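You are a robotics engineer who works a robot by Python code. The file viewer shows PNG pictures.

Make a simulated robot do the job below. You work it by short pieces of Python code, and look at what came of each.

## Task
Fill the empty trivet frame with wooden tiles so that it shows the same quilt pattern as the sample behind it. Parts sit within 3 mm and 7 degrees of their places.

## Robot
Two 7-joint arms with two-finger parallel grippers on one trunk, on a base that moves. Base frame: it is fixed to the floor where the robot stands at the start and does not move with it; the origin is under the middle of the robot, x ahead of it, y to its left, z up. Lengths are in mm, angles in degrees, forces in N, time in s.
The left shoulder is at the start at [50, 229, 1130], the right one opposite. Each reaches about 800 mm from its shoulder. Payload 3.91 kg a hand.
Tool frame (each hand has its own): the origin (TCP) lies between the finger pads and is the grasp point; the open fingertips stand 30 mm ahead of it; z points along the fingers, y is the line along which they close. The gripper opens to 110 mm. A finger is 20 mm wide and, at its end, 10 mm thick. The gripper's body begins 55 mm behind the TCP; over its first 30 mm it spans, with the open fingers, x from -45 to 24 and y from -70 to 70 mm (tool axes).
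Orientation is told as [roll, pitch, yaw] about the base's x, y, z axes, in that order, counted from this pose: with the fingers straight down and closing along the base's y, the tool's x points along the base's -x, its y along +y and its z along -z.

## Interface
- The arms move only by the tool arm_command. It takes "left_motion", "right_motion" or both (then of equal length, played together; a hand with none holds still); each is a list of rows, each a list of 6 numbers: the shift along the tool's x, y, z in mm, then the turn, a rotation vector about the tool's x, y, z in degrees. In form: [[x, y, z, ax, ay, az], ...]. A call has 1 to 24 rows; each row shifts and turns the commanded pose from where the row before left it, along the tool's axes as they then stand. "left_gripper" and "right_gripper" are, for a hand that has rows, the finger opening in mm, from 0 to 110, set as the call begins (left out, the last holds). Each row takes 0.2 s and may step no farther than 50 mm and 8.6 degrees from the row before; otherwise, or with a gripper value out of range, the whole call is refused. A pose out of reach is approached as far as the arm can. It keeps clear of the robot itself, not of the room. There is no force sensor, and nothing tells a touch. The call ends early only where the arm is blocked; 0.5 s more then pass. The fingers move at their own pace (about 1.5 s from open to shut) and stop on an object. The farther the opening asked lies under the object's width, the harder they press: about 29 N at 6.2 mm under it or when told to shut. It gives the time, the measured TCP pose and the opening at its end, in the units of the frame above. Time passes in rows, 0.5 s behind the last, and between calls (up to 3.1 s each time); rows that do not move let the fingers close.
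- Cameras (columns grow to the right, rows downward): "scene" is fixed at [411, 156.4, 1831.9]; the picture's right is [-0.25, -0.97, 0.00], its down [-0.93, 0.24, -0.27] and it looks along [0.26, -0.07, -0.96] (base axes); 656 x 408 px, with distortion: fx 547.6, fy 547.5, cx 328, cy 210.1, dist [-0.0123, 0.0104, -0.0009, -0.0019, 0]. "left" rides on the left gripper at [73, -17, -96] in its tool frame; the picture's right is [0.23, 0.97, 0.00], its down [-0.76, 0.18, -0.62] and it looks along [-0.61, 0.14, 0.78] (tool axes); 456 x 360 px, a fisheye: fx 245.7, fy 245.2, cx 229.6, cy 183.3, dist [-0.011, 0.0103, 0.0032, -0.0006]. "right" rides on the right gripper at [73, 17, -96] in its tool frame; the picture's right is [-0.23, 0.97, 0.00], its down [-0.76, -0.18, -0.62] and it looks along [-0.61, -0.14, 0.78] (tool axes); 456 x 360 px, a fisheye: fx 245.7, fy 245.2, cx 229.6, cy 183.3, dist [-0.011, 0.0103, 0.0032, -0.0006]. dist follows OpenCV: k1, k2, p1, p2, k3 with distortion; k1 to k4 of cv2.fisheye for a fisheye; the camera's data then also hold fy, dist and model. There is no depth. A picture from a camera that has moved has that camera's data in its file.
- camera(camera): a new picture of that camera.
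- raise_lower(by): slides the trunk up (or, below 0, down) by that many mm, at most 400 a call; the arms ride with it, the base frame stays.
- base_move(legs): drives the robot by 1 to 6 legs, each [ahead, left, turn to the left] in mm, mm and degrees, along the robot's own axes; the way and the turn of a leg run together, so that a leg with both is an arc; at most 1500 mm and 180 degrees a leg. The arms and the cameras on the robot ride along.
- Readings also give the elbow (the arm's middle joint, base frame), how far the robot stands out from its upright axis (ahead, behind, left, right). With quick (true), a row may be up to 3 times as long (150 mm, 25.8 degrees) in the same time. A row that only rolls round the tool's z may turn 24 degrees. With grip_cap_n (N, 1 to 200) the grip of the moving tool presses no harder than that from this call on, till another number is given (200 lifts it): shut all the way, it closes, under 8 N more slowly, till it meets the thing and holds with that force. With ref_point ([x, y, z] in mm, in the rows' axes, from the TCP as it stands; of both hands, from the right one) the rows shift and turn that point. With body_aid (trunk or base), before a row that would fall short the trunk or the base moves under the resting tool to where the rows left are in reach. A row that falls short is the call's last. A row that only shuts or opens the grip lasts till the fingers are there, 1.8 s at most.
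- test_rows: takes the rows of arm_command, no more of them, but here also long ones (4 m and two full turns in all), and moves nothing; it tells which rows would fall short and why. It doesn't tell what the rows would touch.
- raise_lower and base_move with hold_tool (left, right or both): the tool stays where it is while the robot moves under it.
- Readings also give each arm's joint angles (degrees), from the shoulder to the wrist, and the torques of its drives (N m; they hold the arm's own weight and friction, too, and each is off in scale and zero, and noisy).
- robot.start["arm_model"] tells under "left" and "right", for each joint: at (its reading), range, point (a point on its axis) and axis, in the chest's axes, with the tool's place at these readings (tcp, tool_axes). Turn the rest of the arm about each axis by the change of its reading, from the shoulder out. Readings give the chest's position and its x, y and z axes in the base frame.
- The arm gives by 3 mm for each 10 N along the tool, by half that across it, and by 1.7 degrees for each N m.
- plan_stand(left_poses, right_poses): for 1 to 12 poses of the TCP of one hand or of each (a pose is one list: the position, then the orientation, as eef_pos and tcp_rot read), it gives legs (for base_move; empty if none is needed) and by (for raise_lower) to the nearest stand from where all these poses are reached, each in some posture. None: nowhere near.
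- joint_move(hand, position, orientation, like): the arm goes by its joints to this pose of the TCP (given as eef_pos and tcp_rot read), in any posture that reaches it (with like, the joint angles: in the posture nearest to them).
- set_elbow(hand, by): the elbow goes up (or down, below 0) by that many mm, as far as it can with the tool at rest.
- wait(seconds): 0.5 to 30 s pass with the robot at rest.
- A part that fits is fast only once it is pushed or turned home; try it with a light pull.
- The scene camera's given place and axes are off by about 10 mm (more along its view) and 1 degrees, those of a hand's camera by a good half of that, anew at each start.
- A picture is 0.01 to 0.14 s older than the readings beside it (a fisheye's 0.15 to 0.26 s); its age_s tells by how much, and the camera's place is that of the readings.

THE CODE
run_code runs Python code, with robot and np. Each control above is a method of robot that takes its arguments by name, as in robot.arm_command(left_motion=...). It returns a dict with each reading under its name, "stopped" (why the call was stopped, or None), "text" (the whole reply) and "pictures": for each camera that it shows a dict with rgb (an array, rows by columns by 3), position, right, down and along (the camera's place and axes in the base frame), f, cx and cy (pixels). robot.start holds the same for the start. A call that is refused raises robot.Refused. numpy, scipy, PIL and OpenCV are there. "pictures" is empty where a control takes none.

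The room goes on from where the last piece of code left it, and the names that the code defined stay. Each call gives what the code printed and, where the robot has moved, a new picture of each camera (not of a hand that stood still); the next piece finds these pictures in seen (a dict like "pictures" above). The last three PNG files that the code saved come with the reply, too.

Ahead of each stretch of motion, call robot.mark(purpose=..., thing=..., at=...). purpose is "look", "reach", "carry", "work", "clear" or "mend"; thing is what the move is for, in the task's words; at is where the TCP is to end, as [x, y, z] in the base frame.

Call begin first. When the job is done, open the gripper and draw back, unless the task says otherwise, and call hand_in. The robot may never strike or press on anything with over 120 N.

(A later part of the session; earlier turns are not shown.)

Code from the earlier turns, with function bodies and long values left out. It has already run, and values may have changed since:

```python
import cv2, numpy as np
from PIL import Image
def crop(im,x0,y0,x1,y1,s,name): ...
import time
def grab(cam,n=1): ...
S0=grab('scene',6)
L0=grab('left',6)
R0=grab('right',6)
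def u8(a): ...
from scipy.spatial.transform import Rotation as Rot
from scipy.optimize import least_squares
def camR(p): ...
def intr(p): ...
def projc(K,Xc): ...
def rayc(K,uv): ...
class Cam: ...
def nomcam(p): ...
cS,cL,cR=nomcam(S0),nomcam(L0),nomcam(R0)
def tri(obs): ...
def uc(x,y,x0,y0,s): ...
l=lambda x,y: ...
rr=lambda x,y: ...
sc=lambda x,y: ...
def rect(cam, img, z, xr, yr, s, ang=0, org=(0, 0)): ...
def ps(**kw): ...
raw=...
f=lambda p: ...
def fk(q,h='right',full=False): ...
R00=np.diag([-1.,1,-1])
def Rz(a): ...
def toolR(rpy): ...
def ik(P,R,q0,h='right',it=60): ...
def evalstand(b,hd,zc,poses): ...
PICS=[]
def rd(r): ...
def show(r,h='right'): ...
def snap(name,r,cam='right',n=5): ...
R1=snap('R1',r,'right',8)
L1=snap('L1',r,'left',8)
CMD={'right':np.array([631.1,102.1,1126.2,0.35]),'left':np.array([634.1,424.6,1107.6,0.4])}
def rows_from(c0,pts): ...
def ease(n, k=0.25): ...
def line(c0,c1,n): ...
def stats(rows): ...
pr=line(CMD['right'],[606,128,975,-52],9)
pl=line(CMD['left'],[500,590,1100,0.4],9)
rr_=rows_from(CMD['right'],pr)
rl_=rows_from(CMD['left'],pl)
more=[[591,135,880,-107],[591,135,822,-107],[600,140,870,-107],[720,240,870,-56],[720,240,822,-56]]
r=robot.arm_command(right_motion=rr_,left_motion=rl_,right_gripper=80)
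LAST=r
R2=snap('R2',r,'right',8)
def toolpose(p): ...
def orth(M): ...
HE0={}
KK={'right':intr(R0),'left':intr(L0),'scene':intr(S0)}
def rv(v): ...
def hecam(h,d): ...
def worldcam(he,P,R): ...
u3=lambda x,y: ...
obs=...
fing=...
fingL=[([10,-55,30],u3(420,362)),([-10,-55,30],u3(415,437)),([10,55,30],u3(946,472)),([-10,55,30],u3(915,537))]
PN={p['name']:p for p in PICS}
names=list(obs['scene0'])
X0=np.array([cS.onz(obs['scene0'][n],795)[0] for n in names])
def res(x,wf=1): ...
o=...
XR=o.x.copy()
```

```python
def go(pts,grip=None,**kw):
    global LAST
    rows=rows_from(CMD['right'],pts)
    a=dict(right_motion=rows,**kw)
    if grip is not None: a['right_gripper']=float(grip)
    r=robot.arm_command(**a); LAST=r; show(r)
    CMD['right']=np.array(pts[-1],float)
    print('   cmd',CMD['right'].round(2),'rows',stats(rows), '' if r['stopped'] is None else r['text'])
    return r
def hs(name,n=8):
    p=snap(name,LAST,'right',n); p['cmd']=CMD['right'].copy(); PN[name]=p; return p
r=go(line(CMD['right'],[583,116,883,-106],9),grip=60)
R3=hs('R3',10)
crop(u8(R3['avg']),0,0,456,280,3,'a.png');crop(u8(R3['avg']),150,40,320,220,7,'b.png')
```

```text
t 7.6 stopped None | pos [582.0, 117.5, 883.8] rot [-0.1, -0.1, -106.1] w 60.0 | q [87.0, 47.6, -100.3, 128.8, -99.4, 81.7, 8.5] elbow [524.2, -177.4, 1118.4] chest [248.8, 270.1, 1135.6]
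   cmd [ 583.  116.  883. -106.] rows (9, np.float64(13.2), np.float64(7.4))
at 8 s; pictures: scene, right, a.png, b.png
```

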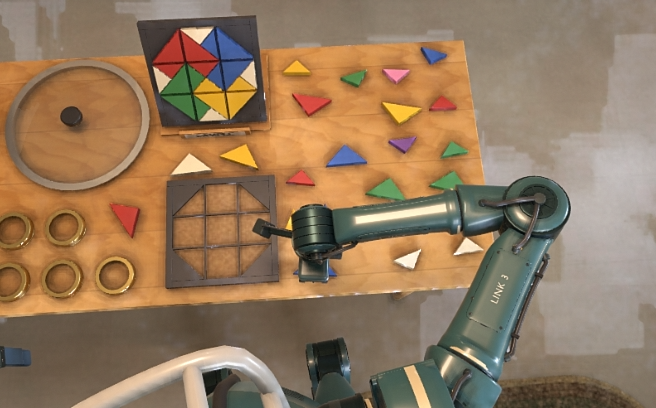

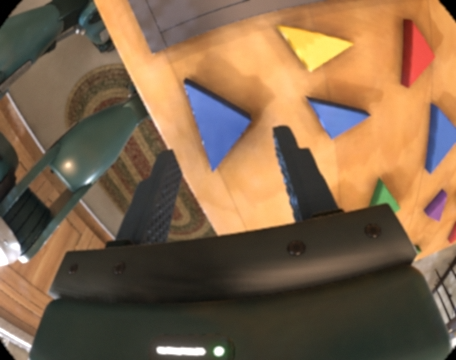

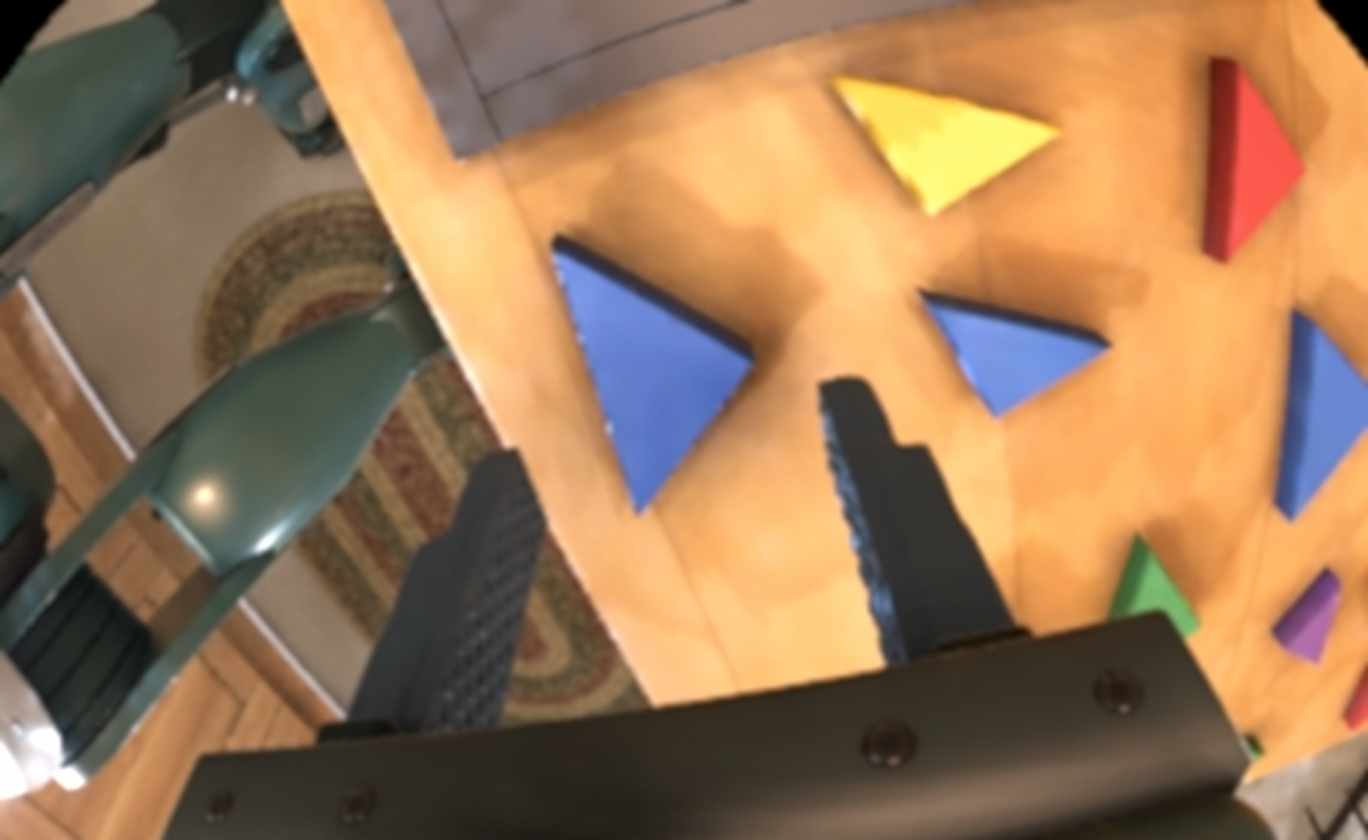

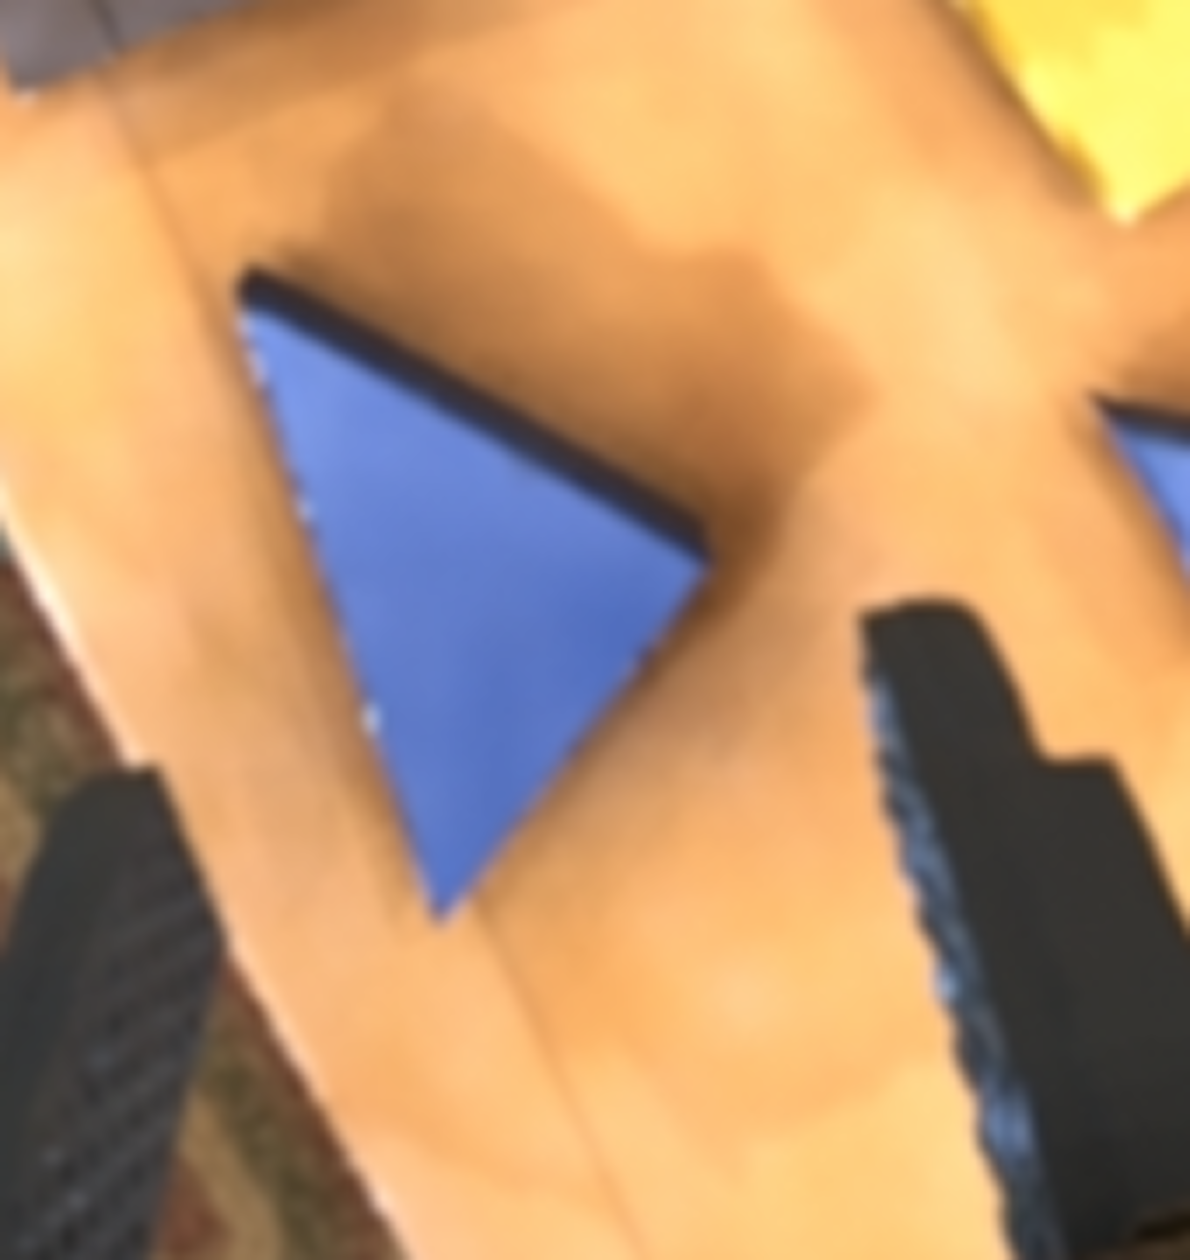

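```python
src=r'''
from scipy.ndimage import map_coordinates, gaussian_filter1d
GEO=['zt','th','HL','HS','W','hr','hf','hd','pitch','dw','inner','diag']
def G(par): return dict(zip(GEO,par['geo']))
def big(n): return n[1]=='L' and n!='Purple'
def tri_xy(H): return np.array([[H/4,0],[-H/4,H/2],[-H/4,-H/2]])   # apex first, counter-clockwise
def toolof(p,par):
    d=par['pose_'+p['name']]; return p['P0']+d[:3], rv(d[3:])@p['R0']
def camof(p,par):
    if p['cam']=='scene':
        d=par['scene']; return Cam(cS.K,cS.R@rv(d[3:]),cS.t+d[:3])
    return worldcam(hecam(p['cam'],par['he_'+p['cam']]),*toolof(p,par))
def tile_top(key,par,p=None):
    g=G(par); n,st=key.split('@'); v=par[key]; xy=tri_xy(g['HL'] if big(n) else g['HS']); V=np.c_[xy,np.zeros(3)]
    if st.startswith('hand'):
        # v: x,y,z of the top's grasp centre in the tool frame, angle, tilt about tool x, y
        P,R=toolof(p,par); M=rv([v[4],v[5],0])@R00@Rz(v[3])
        top=(V@M.T+v[:3])@R.T+P; up=R@M[:,2]
    else:
        z=g['zt']+g['th']+(g['hf'] if st.startswith('frame') else 0)
        M=Rz(v[2]); 
        if len(v)>3: z+=v[3]; M=M@rv([v[4],v[5],0])
        top=V@M.T+[v[0],v[1],z]; up=M[:,2]
    return top,top-up*g['th']
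def fr2w(par,X):
    f=par['frame']; return np.atleast_2d(X)@Rz(f[2]).T+[f[0],f[1],G(par)['zt']]
def w2fr(par,X):
    f=par['frame']; return (np.atleast_2d(X)-[f[0],f[1],G(par)['zt']])@Rz(f[2])
def frame_edges(par):
    # each: A,B (2d), outward normal of the dark part, top height, foot height, kind
    g=G(par); W=g['W']/2; I=g['inner']; a=g['pitch']/2; d=g['dw']/2; E=[]
    for k in range(4):
        M=Rz(90*k)[:2,:2]
        def add(A,B,n,zt_,zb,kind): E.append((M@np.array(A,float),M@np.array(B,float),M@np.array(n,float),zt_,zb,kind))
        add([W,-W],[W,W],[1,0],g['hr'],0,'out')
        add([I,-a+d],[I,a-d],[-1,0],g['hr'],g['hf'],'in')
        D=g['diag']*2**.5
        add([D-a-d,a+d],[a+d,D-a-d],[-.7071,-.7071],g['hr'],g['hf'],'in')
        for lo,hi in ((-I+8,-a-d),(-a+d,a-d),(a+d,I-8)):
            add([a+d,lo],[a+d,hi],[1,0],g['hd'],g['hf'],'divA'); add([a-d,lo],[a-d,hi],[-1,0],g['hd'],g['hf'],'divB')
    return E
def frame_segs(par):
    E=frame_edges(par); X=np.array([[[*e[0],e[3]],[*e[1],e[3]],[*e[0],e[4]],[*e[1],e[4]]] for e in E])
    return fr2w(par,X.reshape(-1,3)).reshape(-1,2,3)      # index 2*i: top edge, 2*i+1: foot edge
def tile_segs(key,par,p):
    t,b=tile_top(key,par,p); return np.array([[q[i],q[(i+1)%3]] for i in range(3) for q in (t,b)])
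def finger_segs(p,par):
    f=par['fing']; w=p['r'][p['cam']+'_grip_width']/2+f[1]; hw=f[0]; S=[]
    for s in (-1,1):
        S+=[[[-7,s*w,30],[7,s*w,30]],[[-hw,s*w,-15],[-hw,s*w,26]],[[hw-f[2],s*(w+1),30],[hw-f[2],s*(w+7),30]]]
    P,R=toolof(p,par); return np.array(S,float)@R.T+P
def segs(key,p,par):
    return frame_segs(par) if key=='frame' else finger_segs(p,par) if key=='fing' else tile_segs(key,par,p)
def hull_fill(m,uv,val=1):
    cv2.fillConvexPoly(m,cv2.convexHull(np.round(uv*8).astype(np.int32)),val,shift=3)
def box_pts(x,y,z,n=6):
    return np.array([[a,b,c] for a in x for b in y for c in np.linspace(z[0],z[1],n)],float)
def grip_mask(p,par,fingers=True):
    if p['cam']=='scene': return p.get('mask',np.zeros((408,656),np.uint8)).copy()
    m=np.zeros((360,456),np.uint8); he=hecam(p['cam'],par['he_'+p['cam']]); w=p['r'][p['cam']+'_grip_width']/2
    body=np.array([[0,330],[40,290],[62,243],[160,237],[280,218],[388,198],[420,245],[456,320],[456,360],[0,360]])
    if p['cam']=='left': body=np.array([[0,320],[30,240],[58,200],[170,226],[280,241],[392,245],[410,290],[456,330],[456,360],[0,360]])
    cv2.fillPoly(m,[body.astype(np.int32)],1)
    yy,xx=np.mgrid[:360,:456]; m[np.hypot(xx-229,yy-182)>262]=1
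    if fingers:
        for s in (-1,1):
            hull_fill(m,he.proj(box_pts([-10,10],[s*w,s*(w+10)],[0,30])))
            hull_fill(m,he.proj(box_pts([-10,10],[s*w,s*(w+15)],[-45,4])))
            hull_fill(m,he.proj(box_pts([-12,12],[s*w,s*(w+17)],[-55,-40])))
    return m
def hit_prism(o,X,top,bot):
    # is the segment from o to X (n,3) cut by the prism?
    up=top[0]-bot[0]; up=up/np.linalg.norm(up); c=top.mean(0); N=[up,-up]; Q=[top[0],bot[0]]
    for i in range(len(top)):
        n=np.cross(top[(i+1)%len(top)]-top[i],up); n/=np.linalg.norm(n)
        N.append(n if n@(top[i]-c)>0 else -n); Q.append(top[i])
    N=np.array(N);Q=np.array(Q); num=((Q-o)*N).sum(1)[None]; den=(X-o)@N.T
    t=num/np.where(np.abs(den)<1e-9,1e-9,den)
    t0=np.where(den<0,t,-1e9).max(1); t1=np.where(den>=0,t,1e9).min(1)
    return (t0<t1)&(t0<0.9995)&(t1>0)
def profiles(img,uv,n,T,half=2.):
    tg=np.stack([-n[:,1],n[:,0]],1); L=np.linspace(-half,half,5)
    Q=uv[:,None,None]+T[None,:,None,None]*n[:,None,None]+L[None,None,:,None]*tg[:,None,None]
    return np.stack([map_coordinates(img[...,c],[Q[...,1],Q[...,0]],order=3,prefilter=False,mode='nearest').mean(2) for c in range(3)],-1)
def peaks(g,T):
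    i=np.where((g[1:-1]>g[:-2])&(g[1:-1]>=g[2:]))[0]+1
    d=(g[i-1]-g[i+1])/(2*(g[i-1]-2*g[i]+g[i+1])-1e-12)
    return T[i]+d*(T[1]-T[0]),g[i]
def prep(p):
    if 'coef' not in p:
        from scipy.ndimage import spline_filter
        a=np.clip(p['avg'],0,255)/255.; a=255*a**GAMMA
        p['coef']=np.stack([spline_filter(a[...,c].astype(np.float64)) for c in range(3)],-1)
    return p['coef']
def samples(cam,seg,outdir,step=4.,end=3.5):
    uv=cam.proj(seg); L=np.linalg.norm(uv[1]-uv[0])
    if L<2*end+1 or L>700: return None
    n=max(1,int((L-2*end)/step)+1); s=(np.linspace(end,L-end,n) if n>1 else np.array([L/2]))/L
    X=seg[0]+s[:,None]*(seg[1]-seg[0]); u=cam.proj(X); tg=cam.proj(X+0.002*(seg[1]-seg[0]))-u; tg/=np.linalg.norm(tg,axis=1,keepdims=True)
    nn=np.stack([-tg[:,1],tg[:,0]],1); sg=np.sign(((cam.proj(X+0.3*outdir)-u)*nn).sum(1)); return s,X,u,nn*sg[:,None]
def measure(p,par,Rng=2.5,keys=None):
    img=prep(p); cam=camof(p,par); Hh,Ww=img.shape[:2]; M=[]
    dist=cv2.distanceTransform((1-grip_mask(p,par)).astype(np.uint8),cv2.DIST_L2,3)
    prisms={k:tile_top(k,par,p) for k in p['tiles']}
    T=np.arange(-Rng-2,Rng+2.01,.25)
    def okay(X,u,nn,own,out=2.5,dist=dist):
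        ok=(u[:,0]>5)&(u[:,0]<Ww-6)&(u[:,1]>5)&(u[:,1]<Hh-6)
        ok&=dist[np.clip(u[:,1].round().astype(int),0,Hh-1),np.clip(u[:,0].round().astype(int),0,Ww-1)]>3.5
        if not ok.any(): return ok
        rg=np.linalg.norm(X-cam.t,axis=1)[:,None]
        for k,(t,b) in prisms.items():
            if k==own or np.linalg.norm(np.cross(t.mean(0)-cam.t,(X.mean(0)-cam.t)/rg.mean()))>170: continue
            for o in (-out,0,out): ok&=~hit_prism(cam.t,cam.t+cam.ray(u+o*nn)*rg,t,b)
        return ok
    def edge(key,idx,s,u,nn,ok,mode,sig,gmin=4.):
        if not ok.any(): return
        s,u,nn=s[ok],u[ok],nn[ok]; sig=np.broadcast_to(sig,ok.shape)[ok]; Y=profiles(img,u,nn,T); D=gaussian_filter1d(Y,1.6,axis=1,order=1,mode='nearest')*4
        for j in range(len(s)):
            g=np.linalg.norm(D[j],axis=1) if mode!='up' else np.maximum(D[j]@[.8,.55,.2],0)
            t,h=peaks(g,T); k=(np.abs(t)<=Rng)&(h>gmin)
            if not k.any(): continue
            t,h=t[k],h[k]; k=h>0.4*h.max(); t,h=t[k],h[k]
            i=0 if mode=='first' else -1 if mode=='last' else np.argmax(h)
            M.append((key,idx,s[j],*(u[j]+t[i]*nn[j]),*nn[j],sig[j]*(1+6/h[i])))
    for key in (keys or list(p['tiles'])+['frame','fing']):
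        if key=='fing':
            if p['cam']=='scene' or not p.get('usefing'): continue
            S=finger_segs(p,par); P,R=toolof(p,par); d0=cv2.distanceTransform((1-grip_mask(p,par,False)).astype(np.uint8),cv2.DIST_L2,3)
            for i in p['usefing']:
                sm=samples(cam,S[i],R@[[0,0,1],[-1,0,0],[0,0,1]][i%3],step=3.,end=1.5)
                if sm: s,X,u,nn=sm; edge(key,i,s,u,nn,d0[u[:,1].astype(int),u[:,0].astype(int)]>4,'up',.3,12)
        elif key=='frame':
            E=frame_edges(par); S=frame_segs(par); Rf=Rz(par['frame'][2]); info=[]
            for i,e in enumerate(E):
                n3=Rf@[*e[2],0]; vis=n3@(cam.t-S[2*i,0])>0; info.append((2*i+int(vis),n3))
            for i,e in enumerate(E):
                idx,n3=info[i]; sm=samples(cam,S[idx],n3,step=5.,end=4.5)
                if not sm: continue
                s,X,u,nn=sm; ok=okay(X,u,nn,None,3.5); sig=.3
                if e[5].startswith('div'):
                    o=info[i+1 if e[5]=='divA' else i-1][0]; wd=np.abs(((cam.proj(S[o,0]+s[:,None]*(S[o,1]-S[o,0]))-u)*nn).sum(1))
                    if wd.mean()<3.2:
                        if e[5]=='divA' and ok.any():    # thin: the dark line's middle
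                            um=(u-nn*wd[:,None]/2)[ok]; Y=gaussian_filter1d(profiles(img,um,nn[ok],T)@[.8,.55,.2],1.6,axis=1)
                            for j in range(ok.sum()):
                                t,h=peaks(-Y[j],T); k=(np.abs(t)<=Rng)&(h+np.minimum(Y[j,0],Y[j,-1])>8)
                                if k.any(): M.append((key,1000*(o+1)+idx,s[ok][j],*(um[j]+t[k][np.argmax(h[k])]*nn[ok][j]),*nn[ok][j],.25))
                        continue
                edge(key,idx,s,u,nn,ok,'up',sig,10)
        else:
            S=tile_segs(key,par,p); t,b=prisms[key]; up=t[0]-b[0]
            if np.any(((t-cam.t)@cam.R)[:,2]<20): continue
            for i in range(3):
                n3=np.cross(S[2*i,1]-S[2*i,0],up); n3/=np.linalg.norm(n3); n3*=np.sign(n3@(S[2*i,0]-t.mean(0)))
                sm=samples(cam,S[2*i],n3,end=4.5)
                if not sm: continue
                s,X,u,nn=sm; w=((cam.proj(X-up)-u)*nn).sum(1)
                edge(key,2*i,s,u,nn,okay(X,u,nn,key,1.),'first',np.where((w>.4)&(w<3),.25+.35*np.minimum(w,2),.25))
                if w.mean()>3.5 and '@table' in key:
                    sm=samples(cam,S[2*i+1],n3,end=4.5)
                    if sm: s,X,u,nn=sm; edge(key,2*i+1,s,u,nn,okay(X,u,nn,key),'last',.4)
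    out={} if keys is None else {k:v for k,v in p.get('meas',{}).items() if k not in keys}
    for key in set(m[0] for m in M): out[key]=np.array([m[1:] for m in M if m[0]==key],float)
    p['meas']=out; return out
def resid(p,par,key,cam=None):
    m=p['meas'][key]; S=segs(key,p,par); cam=cam or camof(p,par); idx=m[:,0].astype(int); a=idx%1000; b=np.where(idx>=1000,idx//1000-1,a); s=m[:,1:2]
    X=(S[a,0]+S[b,0])/2*(1-s)+(S[a,1]+S[b,1])/2*s
    e=((cam.proj(X)-m[:,2:4])*m[:,4:6]).sum(1)
    bs=par['bias']; bi=['right','left','scene'].index(p['cam'])
    return e+(bs[bi]*(idx<1000) if key in('frame','fing') else 0)
def solve(pics,par,free=None,it=5,verbose=False):
    dep=lambda p,key:[b for b in (['scene'] if p['cam']=='scene' else ['he_'+p['cam'],'pose_'+p['name']])+([key,'bias'] if key=='fing' else ['geo',key,'bias'] if key=='frame' else ['geo',key]) if free is None or b in free]
    blocks=list(dict.fromkeys(b for p in pics for key in p['meas'] for b in dep(p,key))); off={};n=0
    for b in blocks: off[b]=n; n+=len(par[b])
    for _ in range(it):
        A=np.zeros((n,n)); y=np.zeros(n); tot=0;cnt=0
        for p in pics:
            cam=camof(p,par); cams={}
            for key,m in p['meas'].items():
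                bl=dep(p,key)
                if not bl: continue
                e=resid(p,par,key,cam); J=[];ii=[]
                for b in bl:
                    iscam=b=='scene' or b.startswith('he_') or b.startswith('pose_')
                    for k in range(len(par[b])):
                        par[b][k]+=1e-3
                        if iscam and (b,k) not in cams: cams[b,k]=camof(p,par)
                        J.append((resid(p,par,key,cams[b,k] if iscam else cam)-e)/1e-3); par[b][k]-=1e-3; ii.append(off[b]+k)
                J=np.array(J).T; z=e/m[:,6]; _,inv,c=np.unique(m[:,0],return_inverse=True,return_counts=True)
                w=1/m[:,6]**2/(1+(z/1.5)**2)/(1+c[inv]/3.)*p.get('wt',1)
                A[np.ix_(ii,ii)]+=J.T@(J*w[:,None]); y[ii]+=J.T@(w*e); tot+=np.minimum(z*z,9).sum();cnt+=len(z)
        for b in blocks:
            mu,sg=PRIOR[b]; i=np.arange(off[b],off[b]+len(mu)); A[i,i]+=1/np.array(sg)**2; y[i]+=(par[b]-mu)/np.array(sg)**2
        dx=-np.linalg.solve(A,y)
        for b in blocks: par[b]=par[b]+dx[off[b]:off[b]+len(par[b])]
        if verbose: print('chi',round((tot/cnt)**.5,3),'step',np.abs(dx).max().round(3))
        if np.abs(dx).max()<.01: break
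    sd=np.sqrt(np.diag(np.linalg.inv(A))); return {b:sd[off[b]:off[b]+len(par[b])] for b in blocks}
def overlay(p,par,box,s,name,pts=True,extra=None):
    x0,y0,x1,y1=box; im=cv2.resize(u8(p['avg'])[y0:y1,x0:x1],None,fx=s,fy=s,interpolation=cv2.INTER_CUBIC); cam=camof(p,par)
    to=lambda uv:np.round(((uv-[x0,y0]+.5)*s-.5)*8).astype(np.int32)
    def dr(seg,col):
        X=seg[0]+np.linspace(0,1,12)[:,None]*(seg[1]-seg[0])
        if np.all(((X-cam.t)@cam.R)[:,2]>5): cv2.polylines(im,[to(cam.proj(X))],False,col,1,cv2.LINE_AA,3)
    for k in p['tiles']:
        for sg in tile_segs(k,par,p)[::2]: dr(sg,(255,255,255) if k[0] not in 'CY' else (0,0,255))
    for sg in frame_segs(par)[::2]: dr(sg,(0,255,255))
    if p['cam']!='scene':
        for sg in finger_segs(p,par): dr(sg,(0,255,0))
    for sg in (extra if extra is not None else []): dr(sg,(255,0,255))
    if pts:
        for k,m in p.get('meas',{}).items():
            e=resid(p,par,k)
            for q,ee in zip(to(m[:,2:4]),e): cv2.circle(im,(int(q[0]),int(q[1])),14,(0,200,0) if abs(ee)<.5 else (255,0,0),-1,cv2.LINE_AA,3)
    Image.fromarray(im).save(name)
'''
open('vis.py','w').write(src); exec(src)
GAMMA=1.0
PAR={};PRIOR={}
def setp(k,v,s,mu=None): PAR[k]=np.array(v,float); PRIOR[k]=(np.array(v if mu is None else mu,float),np.array(s,float))
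setp('he_right',XR[:6],[4,4,4,.7,.7,.7],np.zeros(6));setp('he_left',XR[6:12],[4,4,4,.7,.7,.7],np.zeros(6));setp('scene',XR[12:18],[10,10,10,1,1,1],np.zeros(6))
setp('geo',[799,10,81,56,210,9,3,7,63,2.5,93.2,89.2],[8,3,3,3,5,3,2,3,2,1,3,3]); setp('frame',[687.6,274.6,-10],[10,10,3]); setp('fing',[10,0,.5],[.3,.2,.5]); setp('bias',[0,0,0],[.3,.3,.3])
cS2=Cam(cS.K,cS.R@rv(XR[15:18]),cS.t+XR[12:15])
STATE={}
for n,c in raw.items():
    X=cS2.onz([uc(x,y,100,5,3) for x,y in c],809)[:,:2]; m=(X[1]+X[2])/2; h=X[2]-X[1]; nn=np.array([-h[1],h[0]]); nn/=np.linalg.norm(nn); nn*=np.sign(nn@(X[0]-m))
    setp(n+'@table',[*((m+X[0])/2),np.degrees(np.arctan2(nn[1],nn[0]))],[10,10,10]); STATE[n]=n+'@table'
def reg(p,sp=1.0):
    p['tiles']=list(STATE.values())
    if p['cam']!='scene':
        P,R=toolpose(p); p['P0']=P if 'cmd' not in p else (P+p['cmd'][:3])/2; p['R0']=R
        setp('pose_'+p['name'],np.zeros(6),[sp,sp,sp*.7,.08,.08,.1])
BA=[S0,R0,L0,R1,L1,R2,R3]
for p in BA: reg(p,1.5 if 'cmd' not in p else .8)
R1['usefing']=[0,1,2,4,5];R0['usefing']=[0,1,2,4,5];R2['usefing']=[0,1,2,4,5];R3['usefing']=[5]
L0['usefing']=L1['usefing']=[1,2,3,4,5]
overlay(R3,PAR,(0,0,456,280),3,'a.png');overlay(R2,PAR,(0,0,456,280),3,'b.png');overlay(R1,PAR,(0,0,456,280),3,'c.png')
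```

```text
at 8 s; pictures: a.png, b.png, c.png
```

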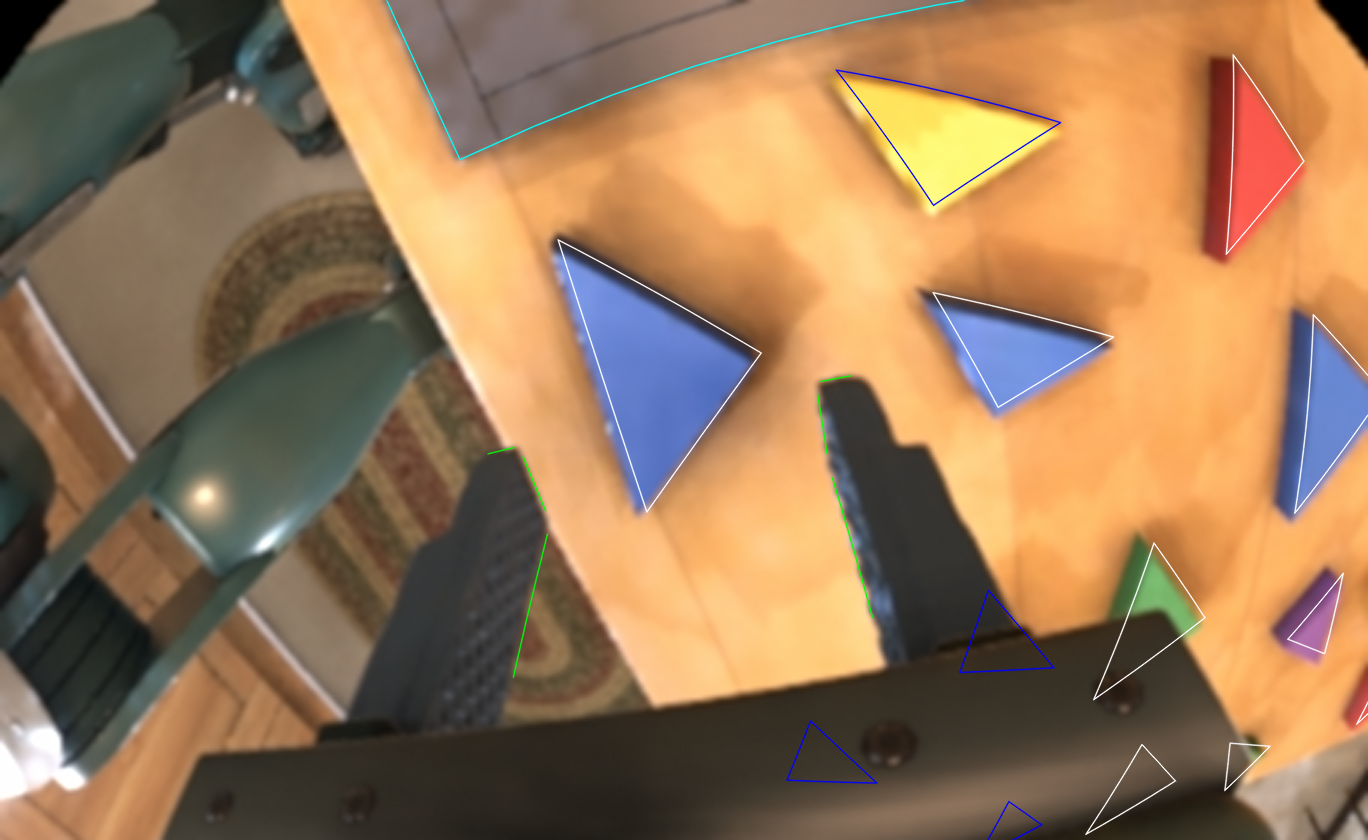

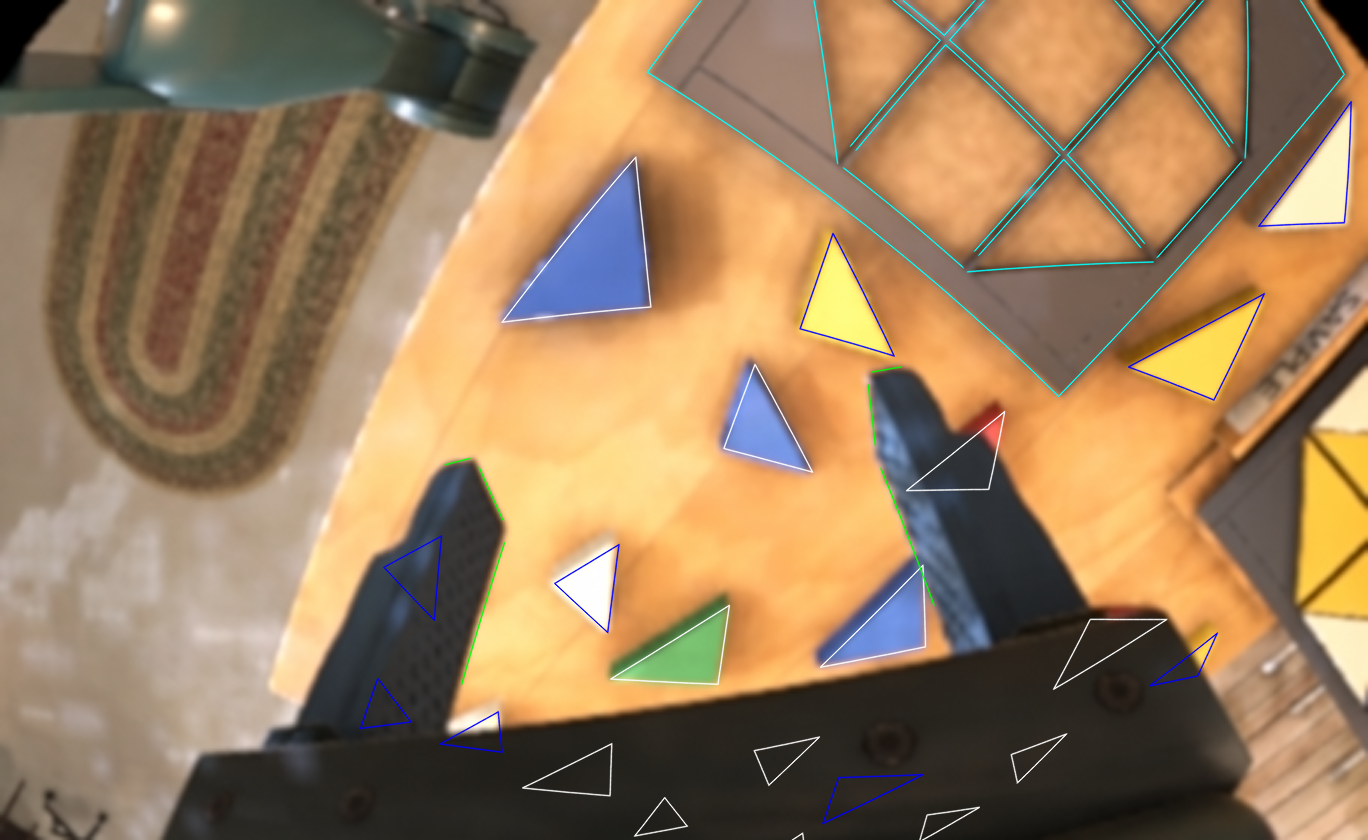

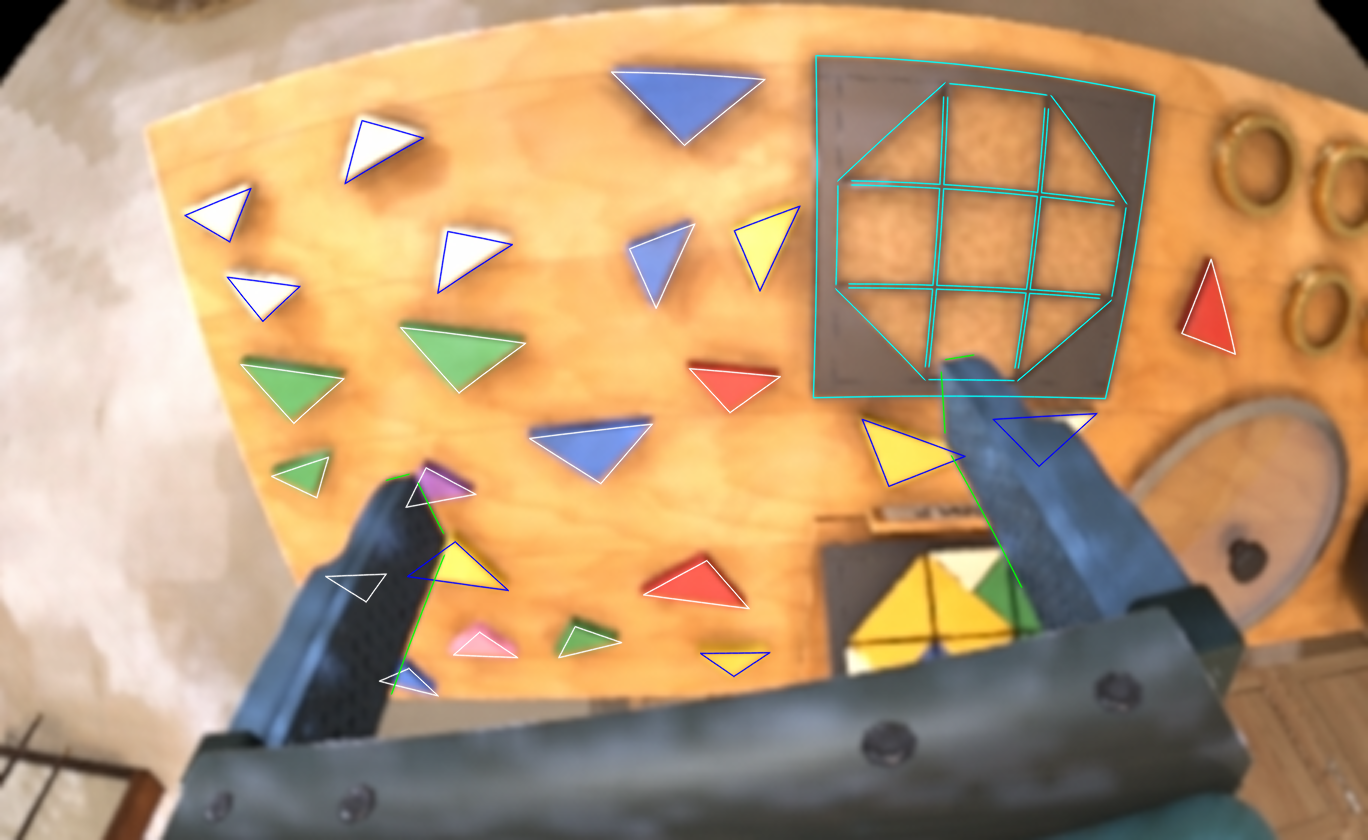

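```python
src=src.replace("[[hw-f[2],s*(w+1),30],[hw-f[2],s*(w+7),30]]","[[hw-f[2],s*(w+.5),30],[hw-f[2],s*(w+5.5),30]]"); exec(src)
def rep(sd,keys):
    for k in keys:
        if k in sd: print(k,PAR[k].round(2).tolist(),'+-',sd[k].round(2).tolist())
t0=time.time()
for Rg in (4,2.5,1.8):
    for p in BA: measure(p,PAR,Rg if p in [] or p['name'] in('R3','R2') else min(Rg,2.2))
    sd=solve(BA,PAR,it=4,verbose=(Rg==1.8))
print(time.time()-t0)
rep(sd,['he_right','he_left','scene','frame','fing','bias','BL2@table']+['pose_'+p['name'] for p in BA])
print({k:(round(v,2),round(s,2)) for k,v,s in zip(GEO,PAR['geo'].tolist(),sd['geo'].tolist())})
overlay(R3,PAR,(130,0,456,230),4,'a.png');overlay(R2,PAR,(130,0,456,240),4,'b.png');overlay(S0,PAR,(150,130,500,300),4,'c.png')
```

```text
chi 0.873 step 0.269
chi 0.873 step 0.094
chi 0.873 step 0.032
chi 0.873 step 0.011
40.49568963050842
he_right [-0.94, 3.38, -1.58, 0.44, -0.14, 0.13] +- [0.35, 0.22, 0.47, 0.08, 0.07, 0.06]
he_left [1.71, 2.48, -2.63, 0.12, -0.5, 0.03] +- [0.36, 0.29, 0.49, 0.1, 0.1, 0.06]
scene [-2.08, -4.06, 0.25, -0.36, 0.89, -0.87] +- [3.07, 3.07, 1.85, 0.17, 0.17, 0.07]
frame [687.97, 274.36, -9.98] +- [0.58, 0.55, 0.09]
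fing [9.81, 0.24, 0.51] +- [0.2, 0.16, 0.37]
bias [-0.04, 0.11, 0.04] +- [0.1, 0.1, 0.11]
BL2@table [581.27, 114.37, -16.59] +- [0.47, 0.49, 0.23]
pose_right0 [-0.91, -0.16, 0.06, 0.04, 0.0, -0.01] +- [0.89, 0.89, 0.71, 0.06, 0.07, 0.06]
pose_left0 [-0.73, -0.35, -0.75, -0.01, 0.01, 0.01] +- [0.75, 0.74, 0.64, 0.07, 0.07, 0.07]
pose_R1 [-0.65, 0.39, -0.28, -0.01, -0.01, 0.03] +- [0.52, 0.5, 0.39, 0.06, 0.07, 0.06]
pose_L1 [1.6, -1.06, -0.18, -0.01, 0.0, 0.01] +- [0.73, 0.79, 0.7, 0.07, 0.07, 0.07]
pose_R2 [-0.11, 0.28, 0.47, 0.01, 0.03, -0.11] +- [0.46, 0.47, 0.36, 0.07, 0.07, 0.06]
pose_R3 [1.02, 0.09, 0.06, 0.01, 0.04, 0.14] +- [0.53, 0.46, 0.42, 0.07, 0.07, 0.06]
{'zt': (798.2, 0.83), 'th': (12.62, 0.19), 'HL': (81.87, 0.28), 'HS': (57.79, 0.28), 'W': (211.08, 0.57), 'hr': (10.49, 0.46), 'hf': (7.49, 0.44), 'hd': (8.49, 0.53), 'pitch': (63.31, 0.17), 'dw': (3.59, 0.42), 'inner': (92.25, 0.29), 'diag': (88.65, 0.28)}
at 8 s; pictures: a.png, b.png, c.png
```

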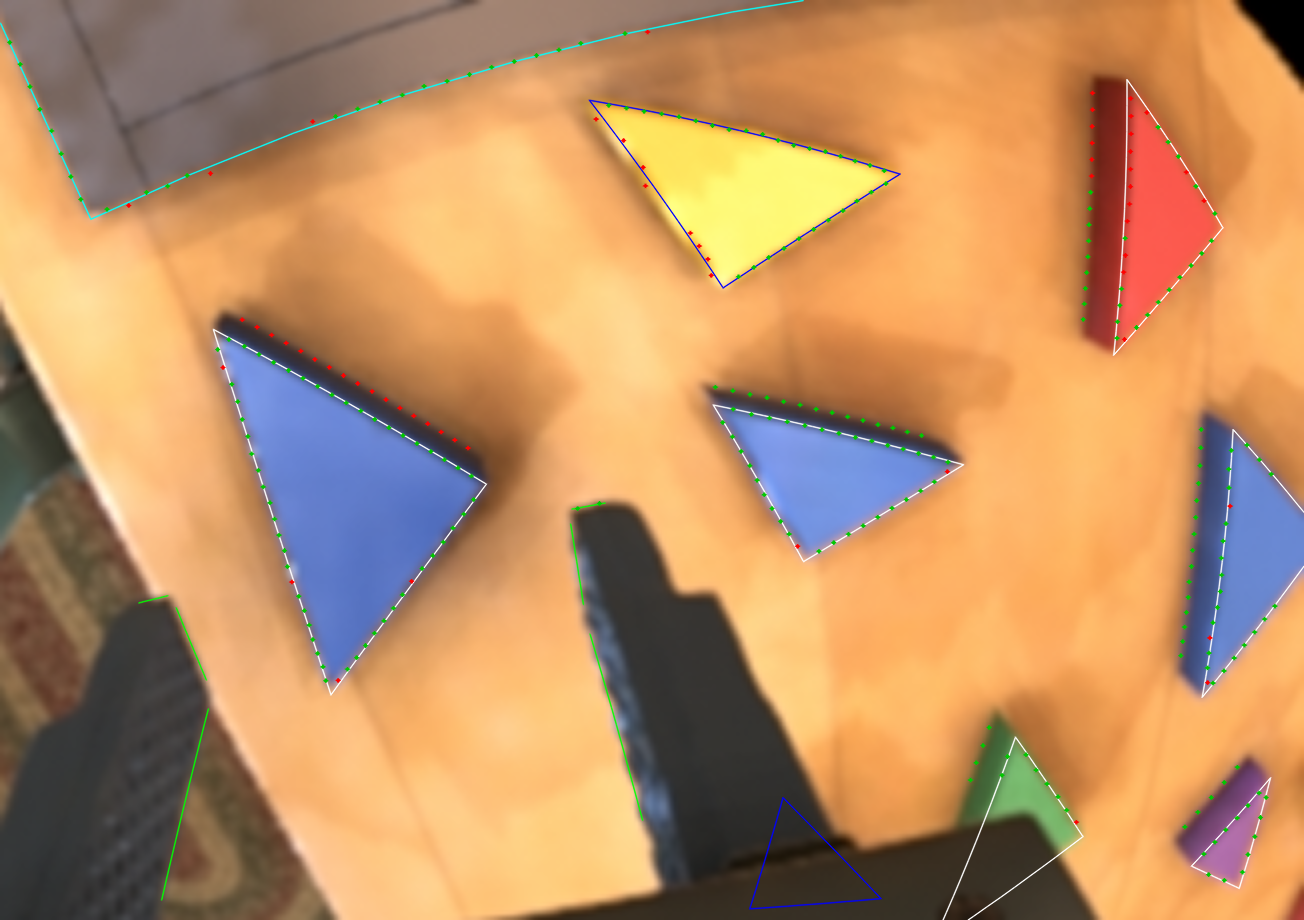

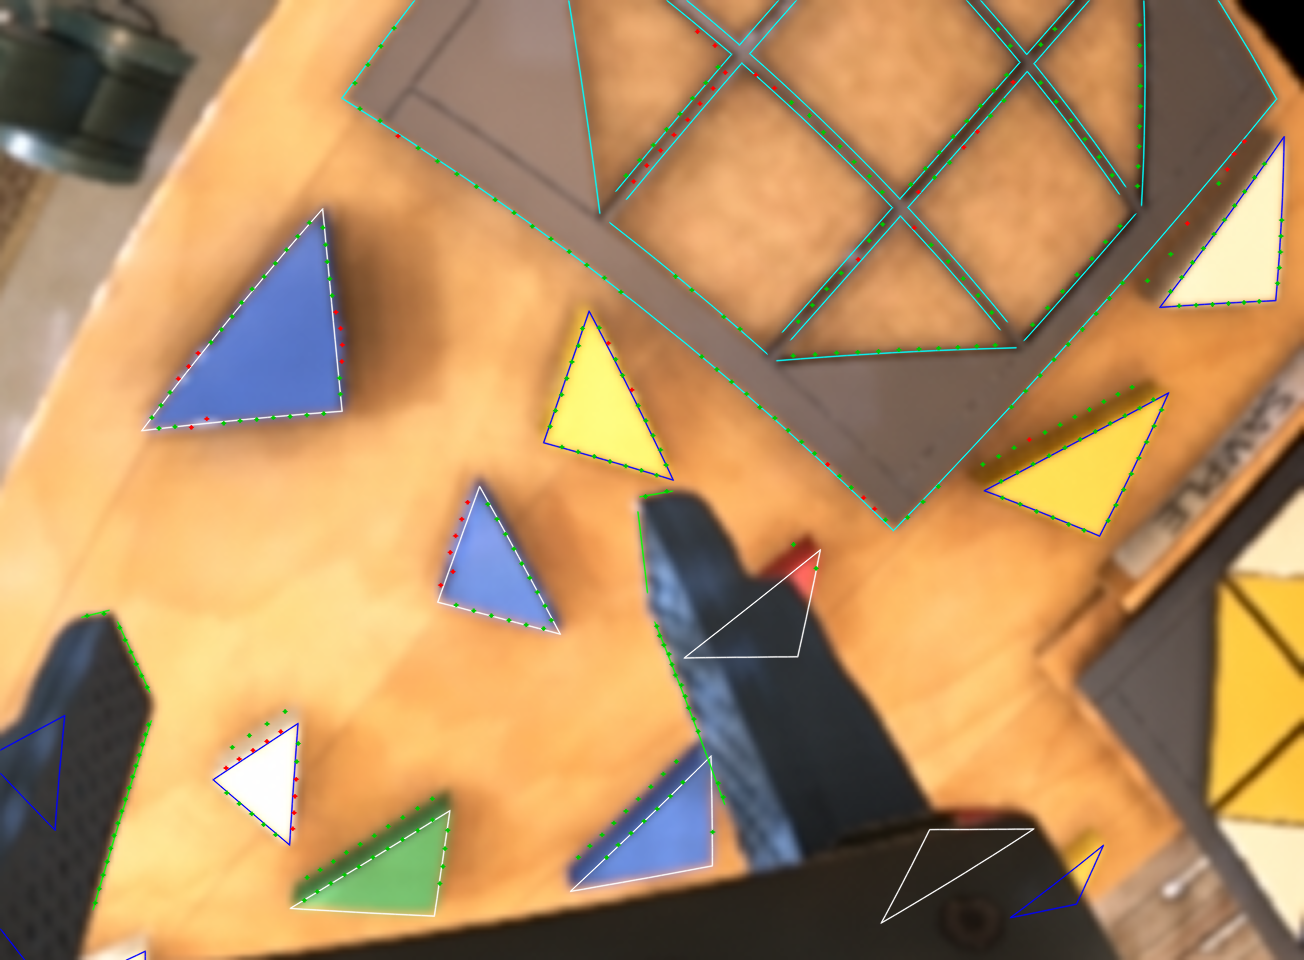

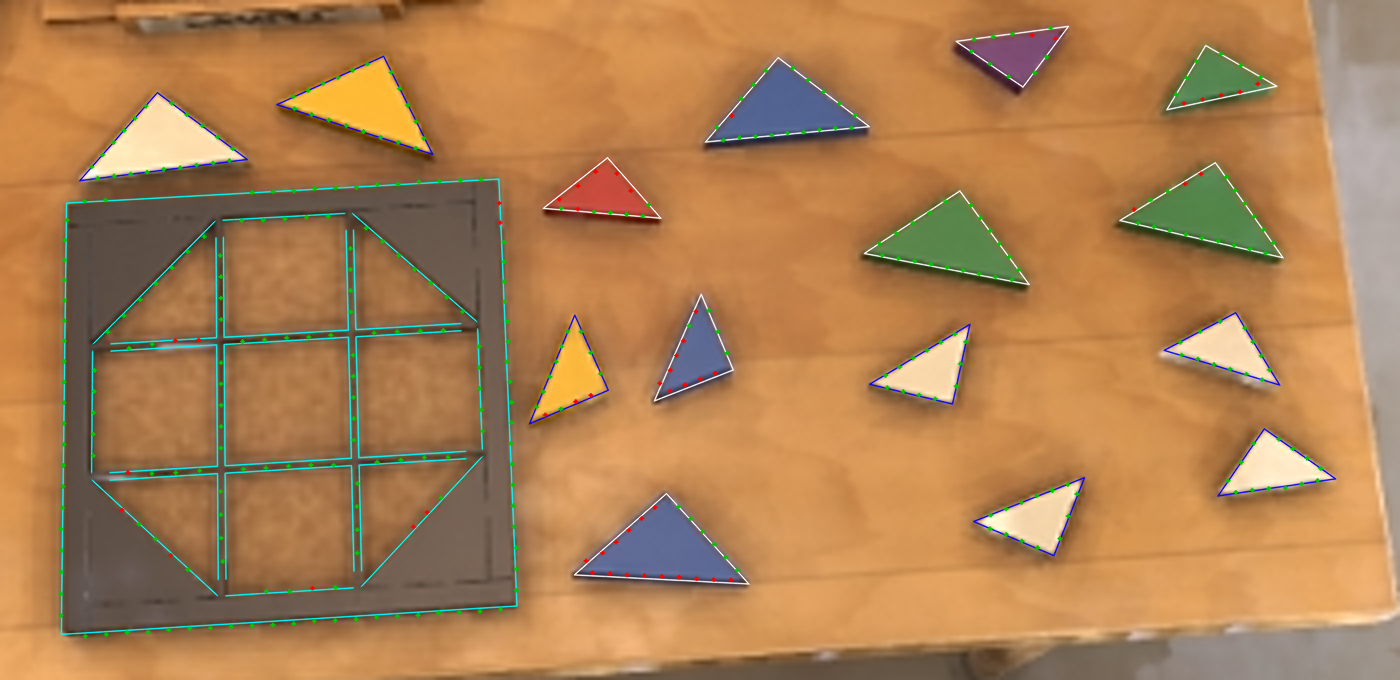

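```python
import copy
def bycolour(pics):
    for cam in('right','left','scene'):
        d={}
        for p in pics:
            if p['cam']!=cam: continue
            for k,m in p['meas'].items():
                if '@' in k:
                    e=resid(p,PAR,k); ok=(m[:,0]%2==0)&(m[:,6]<.45); d.setdefault(k[0],[]).extend(e[ok])
        print(cam,{k:(round(float(np.median(v)),2),len(v)) for k,v in sorted(d.items()) if v})
def geo(sd): print({k:(round(v,2),round(s,2)) for k,v,s in zip(GEO,PAR['geo'].tolist(),sd['geo'].tolist())})
bycolour(BA)
GAMMA=2.2
for p in BA: p.pop('coef',None)
for Rg in (2.2,1.8):
    for p in BA: measure(p,PAR,Rg)
    sd=solve(BA,PAR,it=3,verbose=(Rg==1.8))
bycolour(BA); geo(sd)
rep(sd,['he_right','he_left','scene','frame','fing','bias','BL2@table']+['pose_'+p['name'] for p in BA])
overlay(R3,PAR,(130,0,456,230),4,'a.png');overlay(R2,PAR,(130,0,456,240),4,'b.png');overlay(L1,PAR,(0,0,260,190),5,'c.png')
```

```text
right {'B': (0.02, 200), 'C': (-0.27, 103), 'G': (0.07, 86), 'P': (-0.03, 23), 'R': (0.17, 66), 'Y': (-0.12, 105)}
left {'B': (0.07, 52), 'C': (-0.04, 35), 'G': (0.11, 16), 'P': (-0.24, 2), 'R': (0.04, 46), 'Y': (0.02, 17)}
scene {'B': (-0.1, 36), 'C': (0.04, 40), 'G': (-0.02, 33), 'P': (0.04, 10), 'R': (0.29, 34), 'Y': (0.1, 39)}
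chi 0.96 step 0.489
chi 0.943 step 0.295
chi 0.939 step 0.236
right {'B': (0.14, 204), 'C': (-0.18, 103), 'G': (-0.08, 89), 'P': (0.08, 24), 'R': (0.2, 66), 'Y': (-0.13, 105)}
left {'B': (0.02, 50), 'C': (0.01, 34), 'G': (0.03, 16), 'P': (-0.2, 2), 'R': (0.03, 38), 'Y': (0.09, 16)}
scene {'B': (0.14, 36), 'C': (-0.01, 37), 'G': (-0.0, 34), 'P': (0.05, 13), 'R': (0.45, 34), 'Y': (0.08, 37)}
{'zt': (797.31, 0.83), 'th': (14.28, 0.19), 'HL': (80.79, 0.28), 'HS': (56.8, 0.27), 'W': (211.43, 0.57), 'hr': (11.86, 0.45), 'hf': (8.06, 0.43), 'hd': (10.37, 0.51), 'pitch': (63.41, 0.17), 'dw': (4.47, 0.35), 'inner': (92.32, 0.29), 'diag': (88.75, 0.28)}
he_right [-0.62, 3.3, -1.88, 0.37, -0.1, 0.13] +- [0.35, 0.22, 0.47, 0.08, 0.07, 0.06]
he_left [1.9, 2.34, -3.0, 0.1, -0.47, -0.02] +- [0.36, 0.29, 0.49, 0.1, 0.1, 0.06]
scene [-4.22, -5.63, 0.58, -0.27, 0.77, -0.89] +- [3.08, 3.11, 1.85, 0.17, 0.17, 0.07]
frame [688.19, 274.63, -9.92] +- [0.58, 0.55, 0.09]
fing [9.86, 0.23, 0.47] +- [0.2, 0.16, 0.37]
bias [0.16, 0.19, 0.03] +- [0.1, 0.1, 0.11]
BL2@table [581.36, 114.48, -16.56] +- [0.47, 0.49, 0.25]
pose_right0 [-0.45, -0.19, -0.51, 0.03, 0.01, 0.02] +- [0.88, 0.88, 0.71, 0.06, 0.07, 0.06]
pose_left0 [-0.75, -0.46, -0.77, -0.0, 0.01, 0.02] +- [0.75, 0.75, 0.63, 0.07, 0.07, 0.07]
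pose_R1 [-0.56, 0.43, -0.22, -0.02, 0.02, 0.02] +- [0.52, 0.5, 0.39, 0.06, 0.07, 0.06]
pose_L1 [1.68, -0.65, 0.04, -0.01, 0.0, -0.02] +- [0.73, 0.79, 0.7, 0.07, 0.07, 0.07]
pose_R2 [-0.44, 0.26, 0.51, -0.01, -0.03, -0.09] +- [0.46, 0.47, 0.36, 0.07, 0.07, 0.06]
pose_R3 [1.08, -0.02, 0.07, 0.02, 0.04, 0.11] +- [0.53, 0.46, 0.42, 0.07, 0.07, 0.07]
at 8 s; pictures: a.png, b.png, c.png
```

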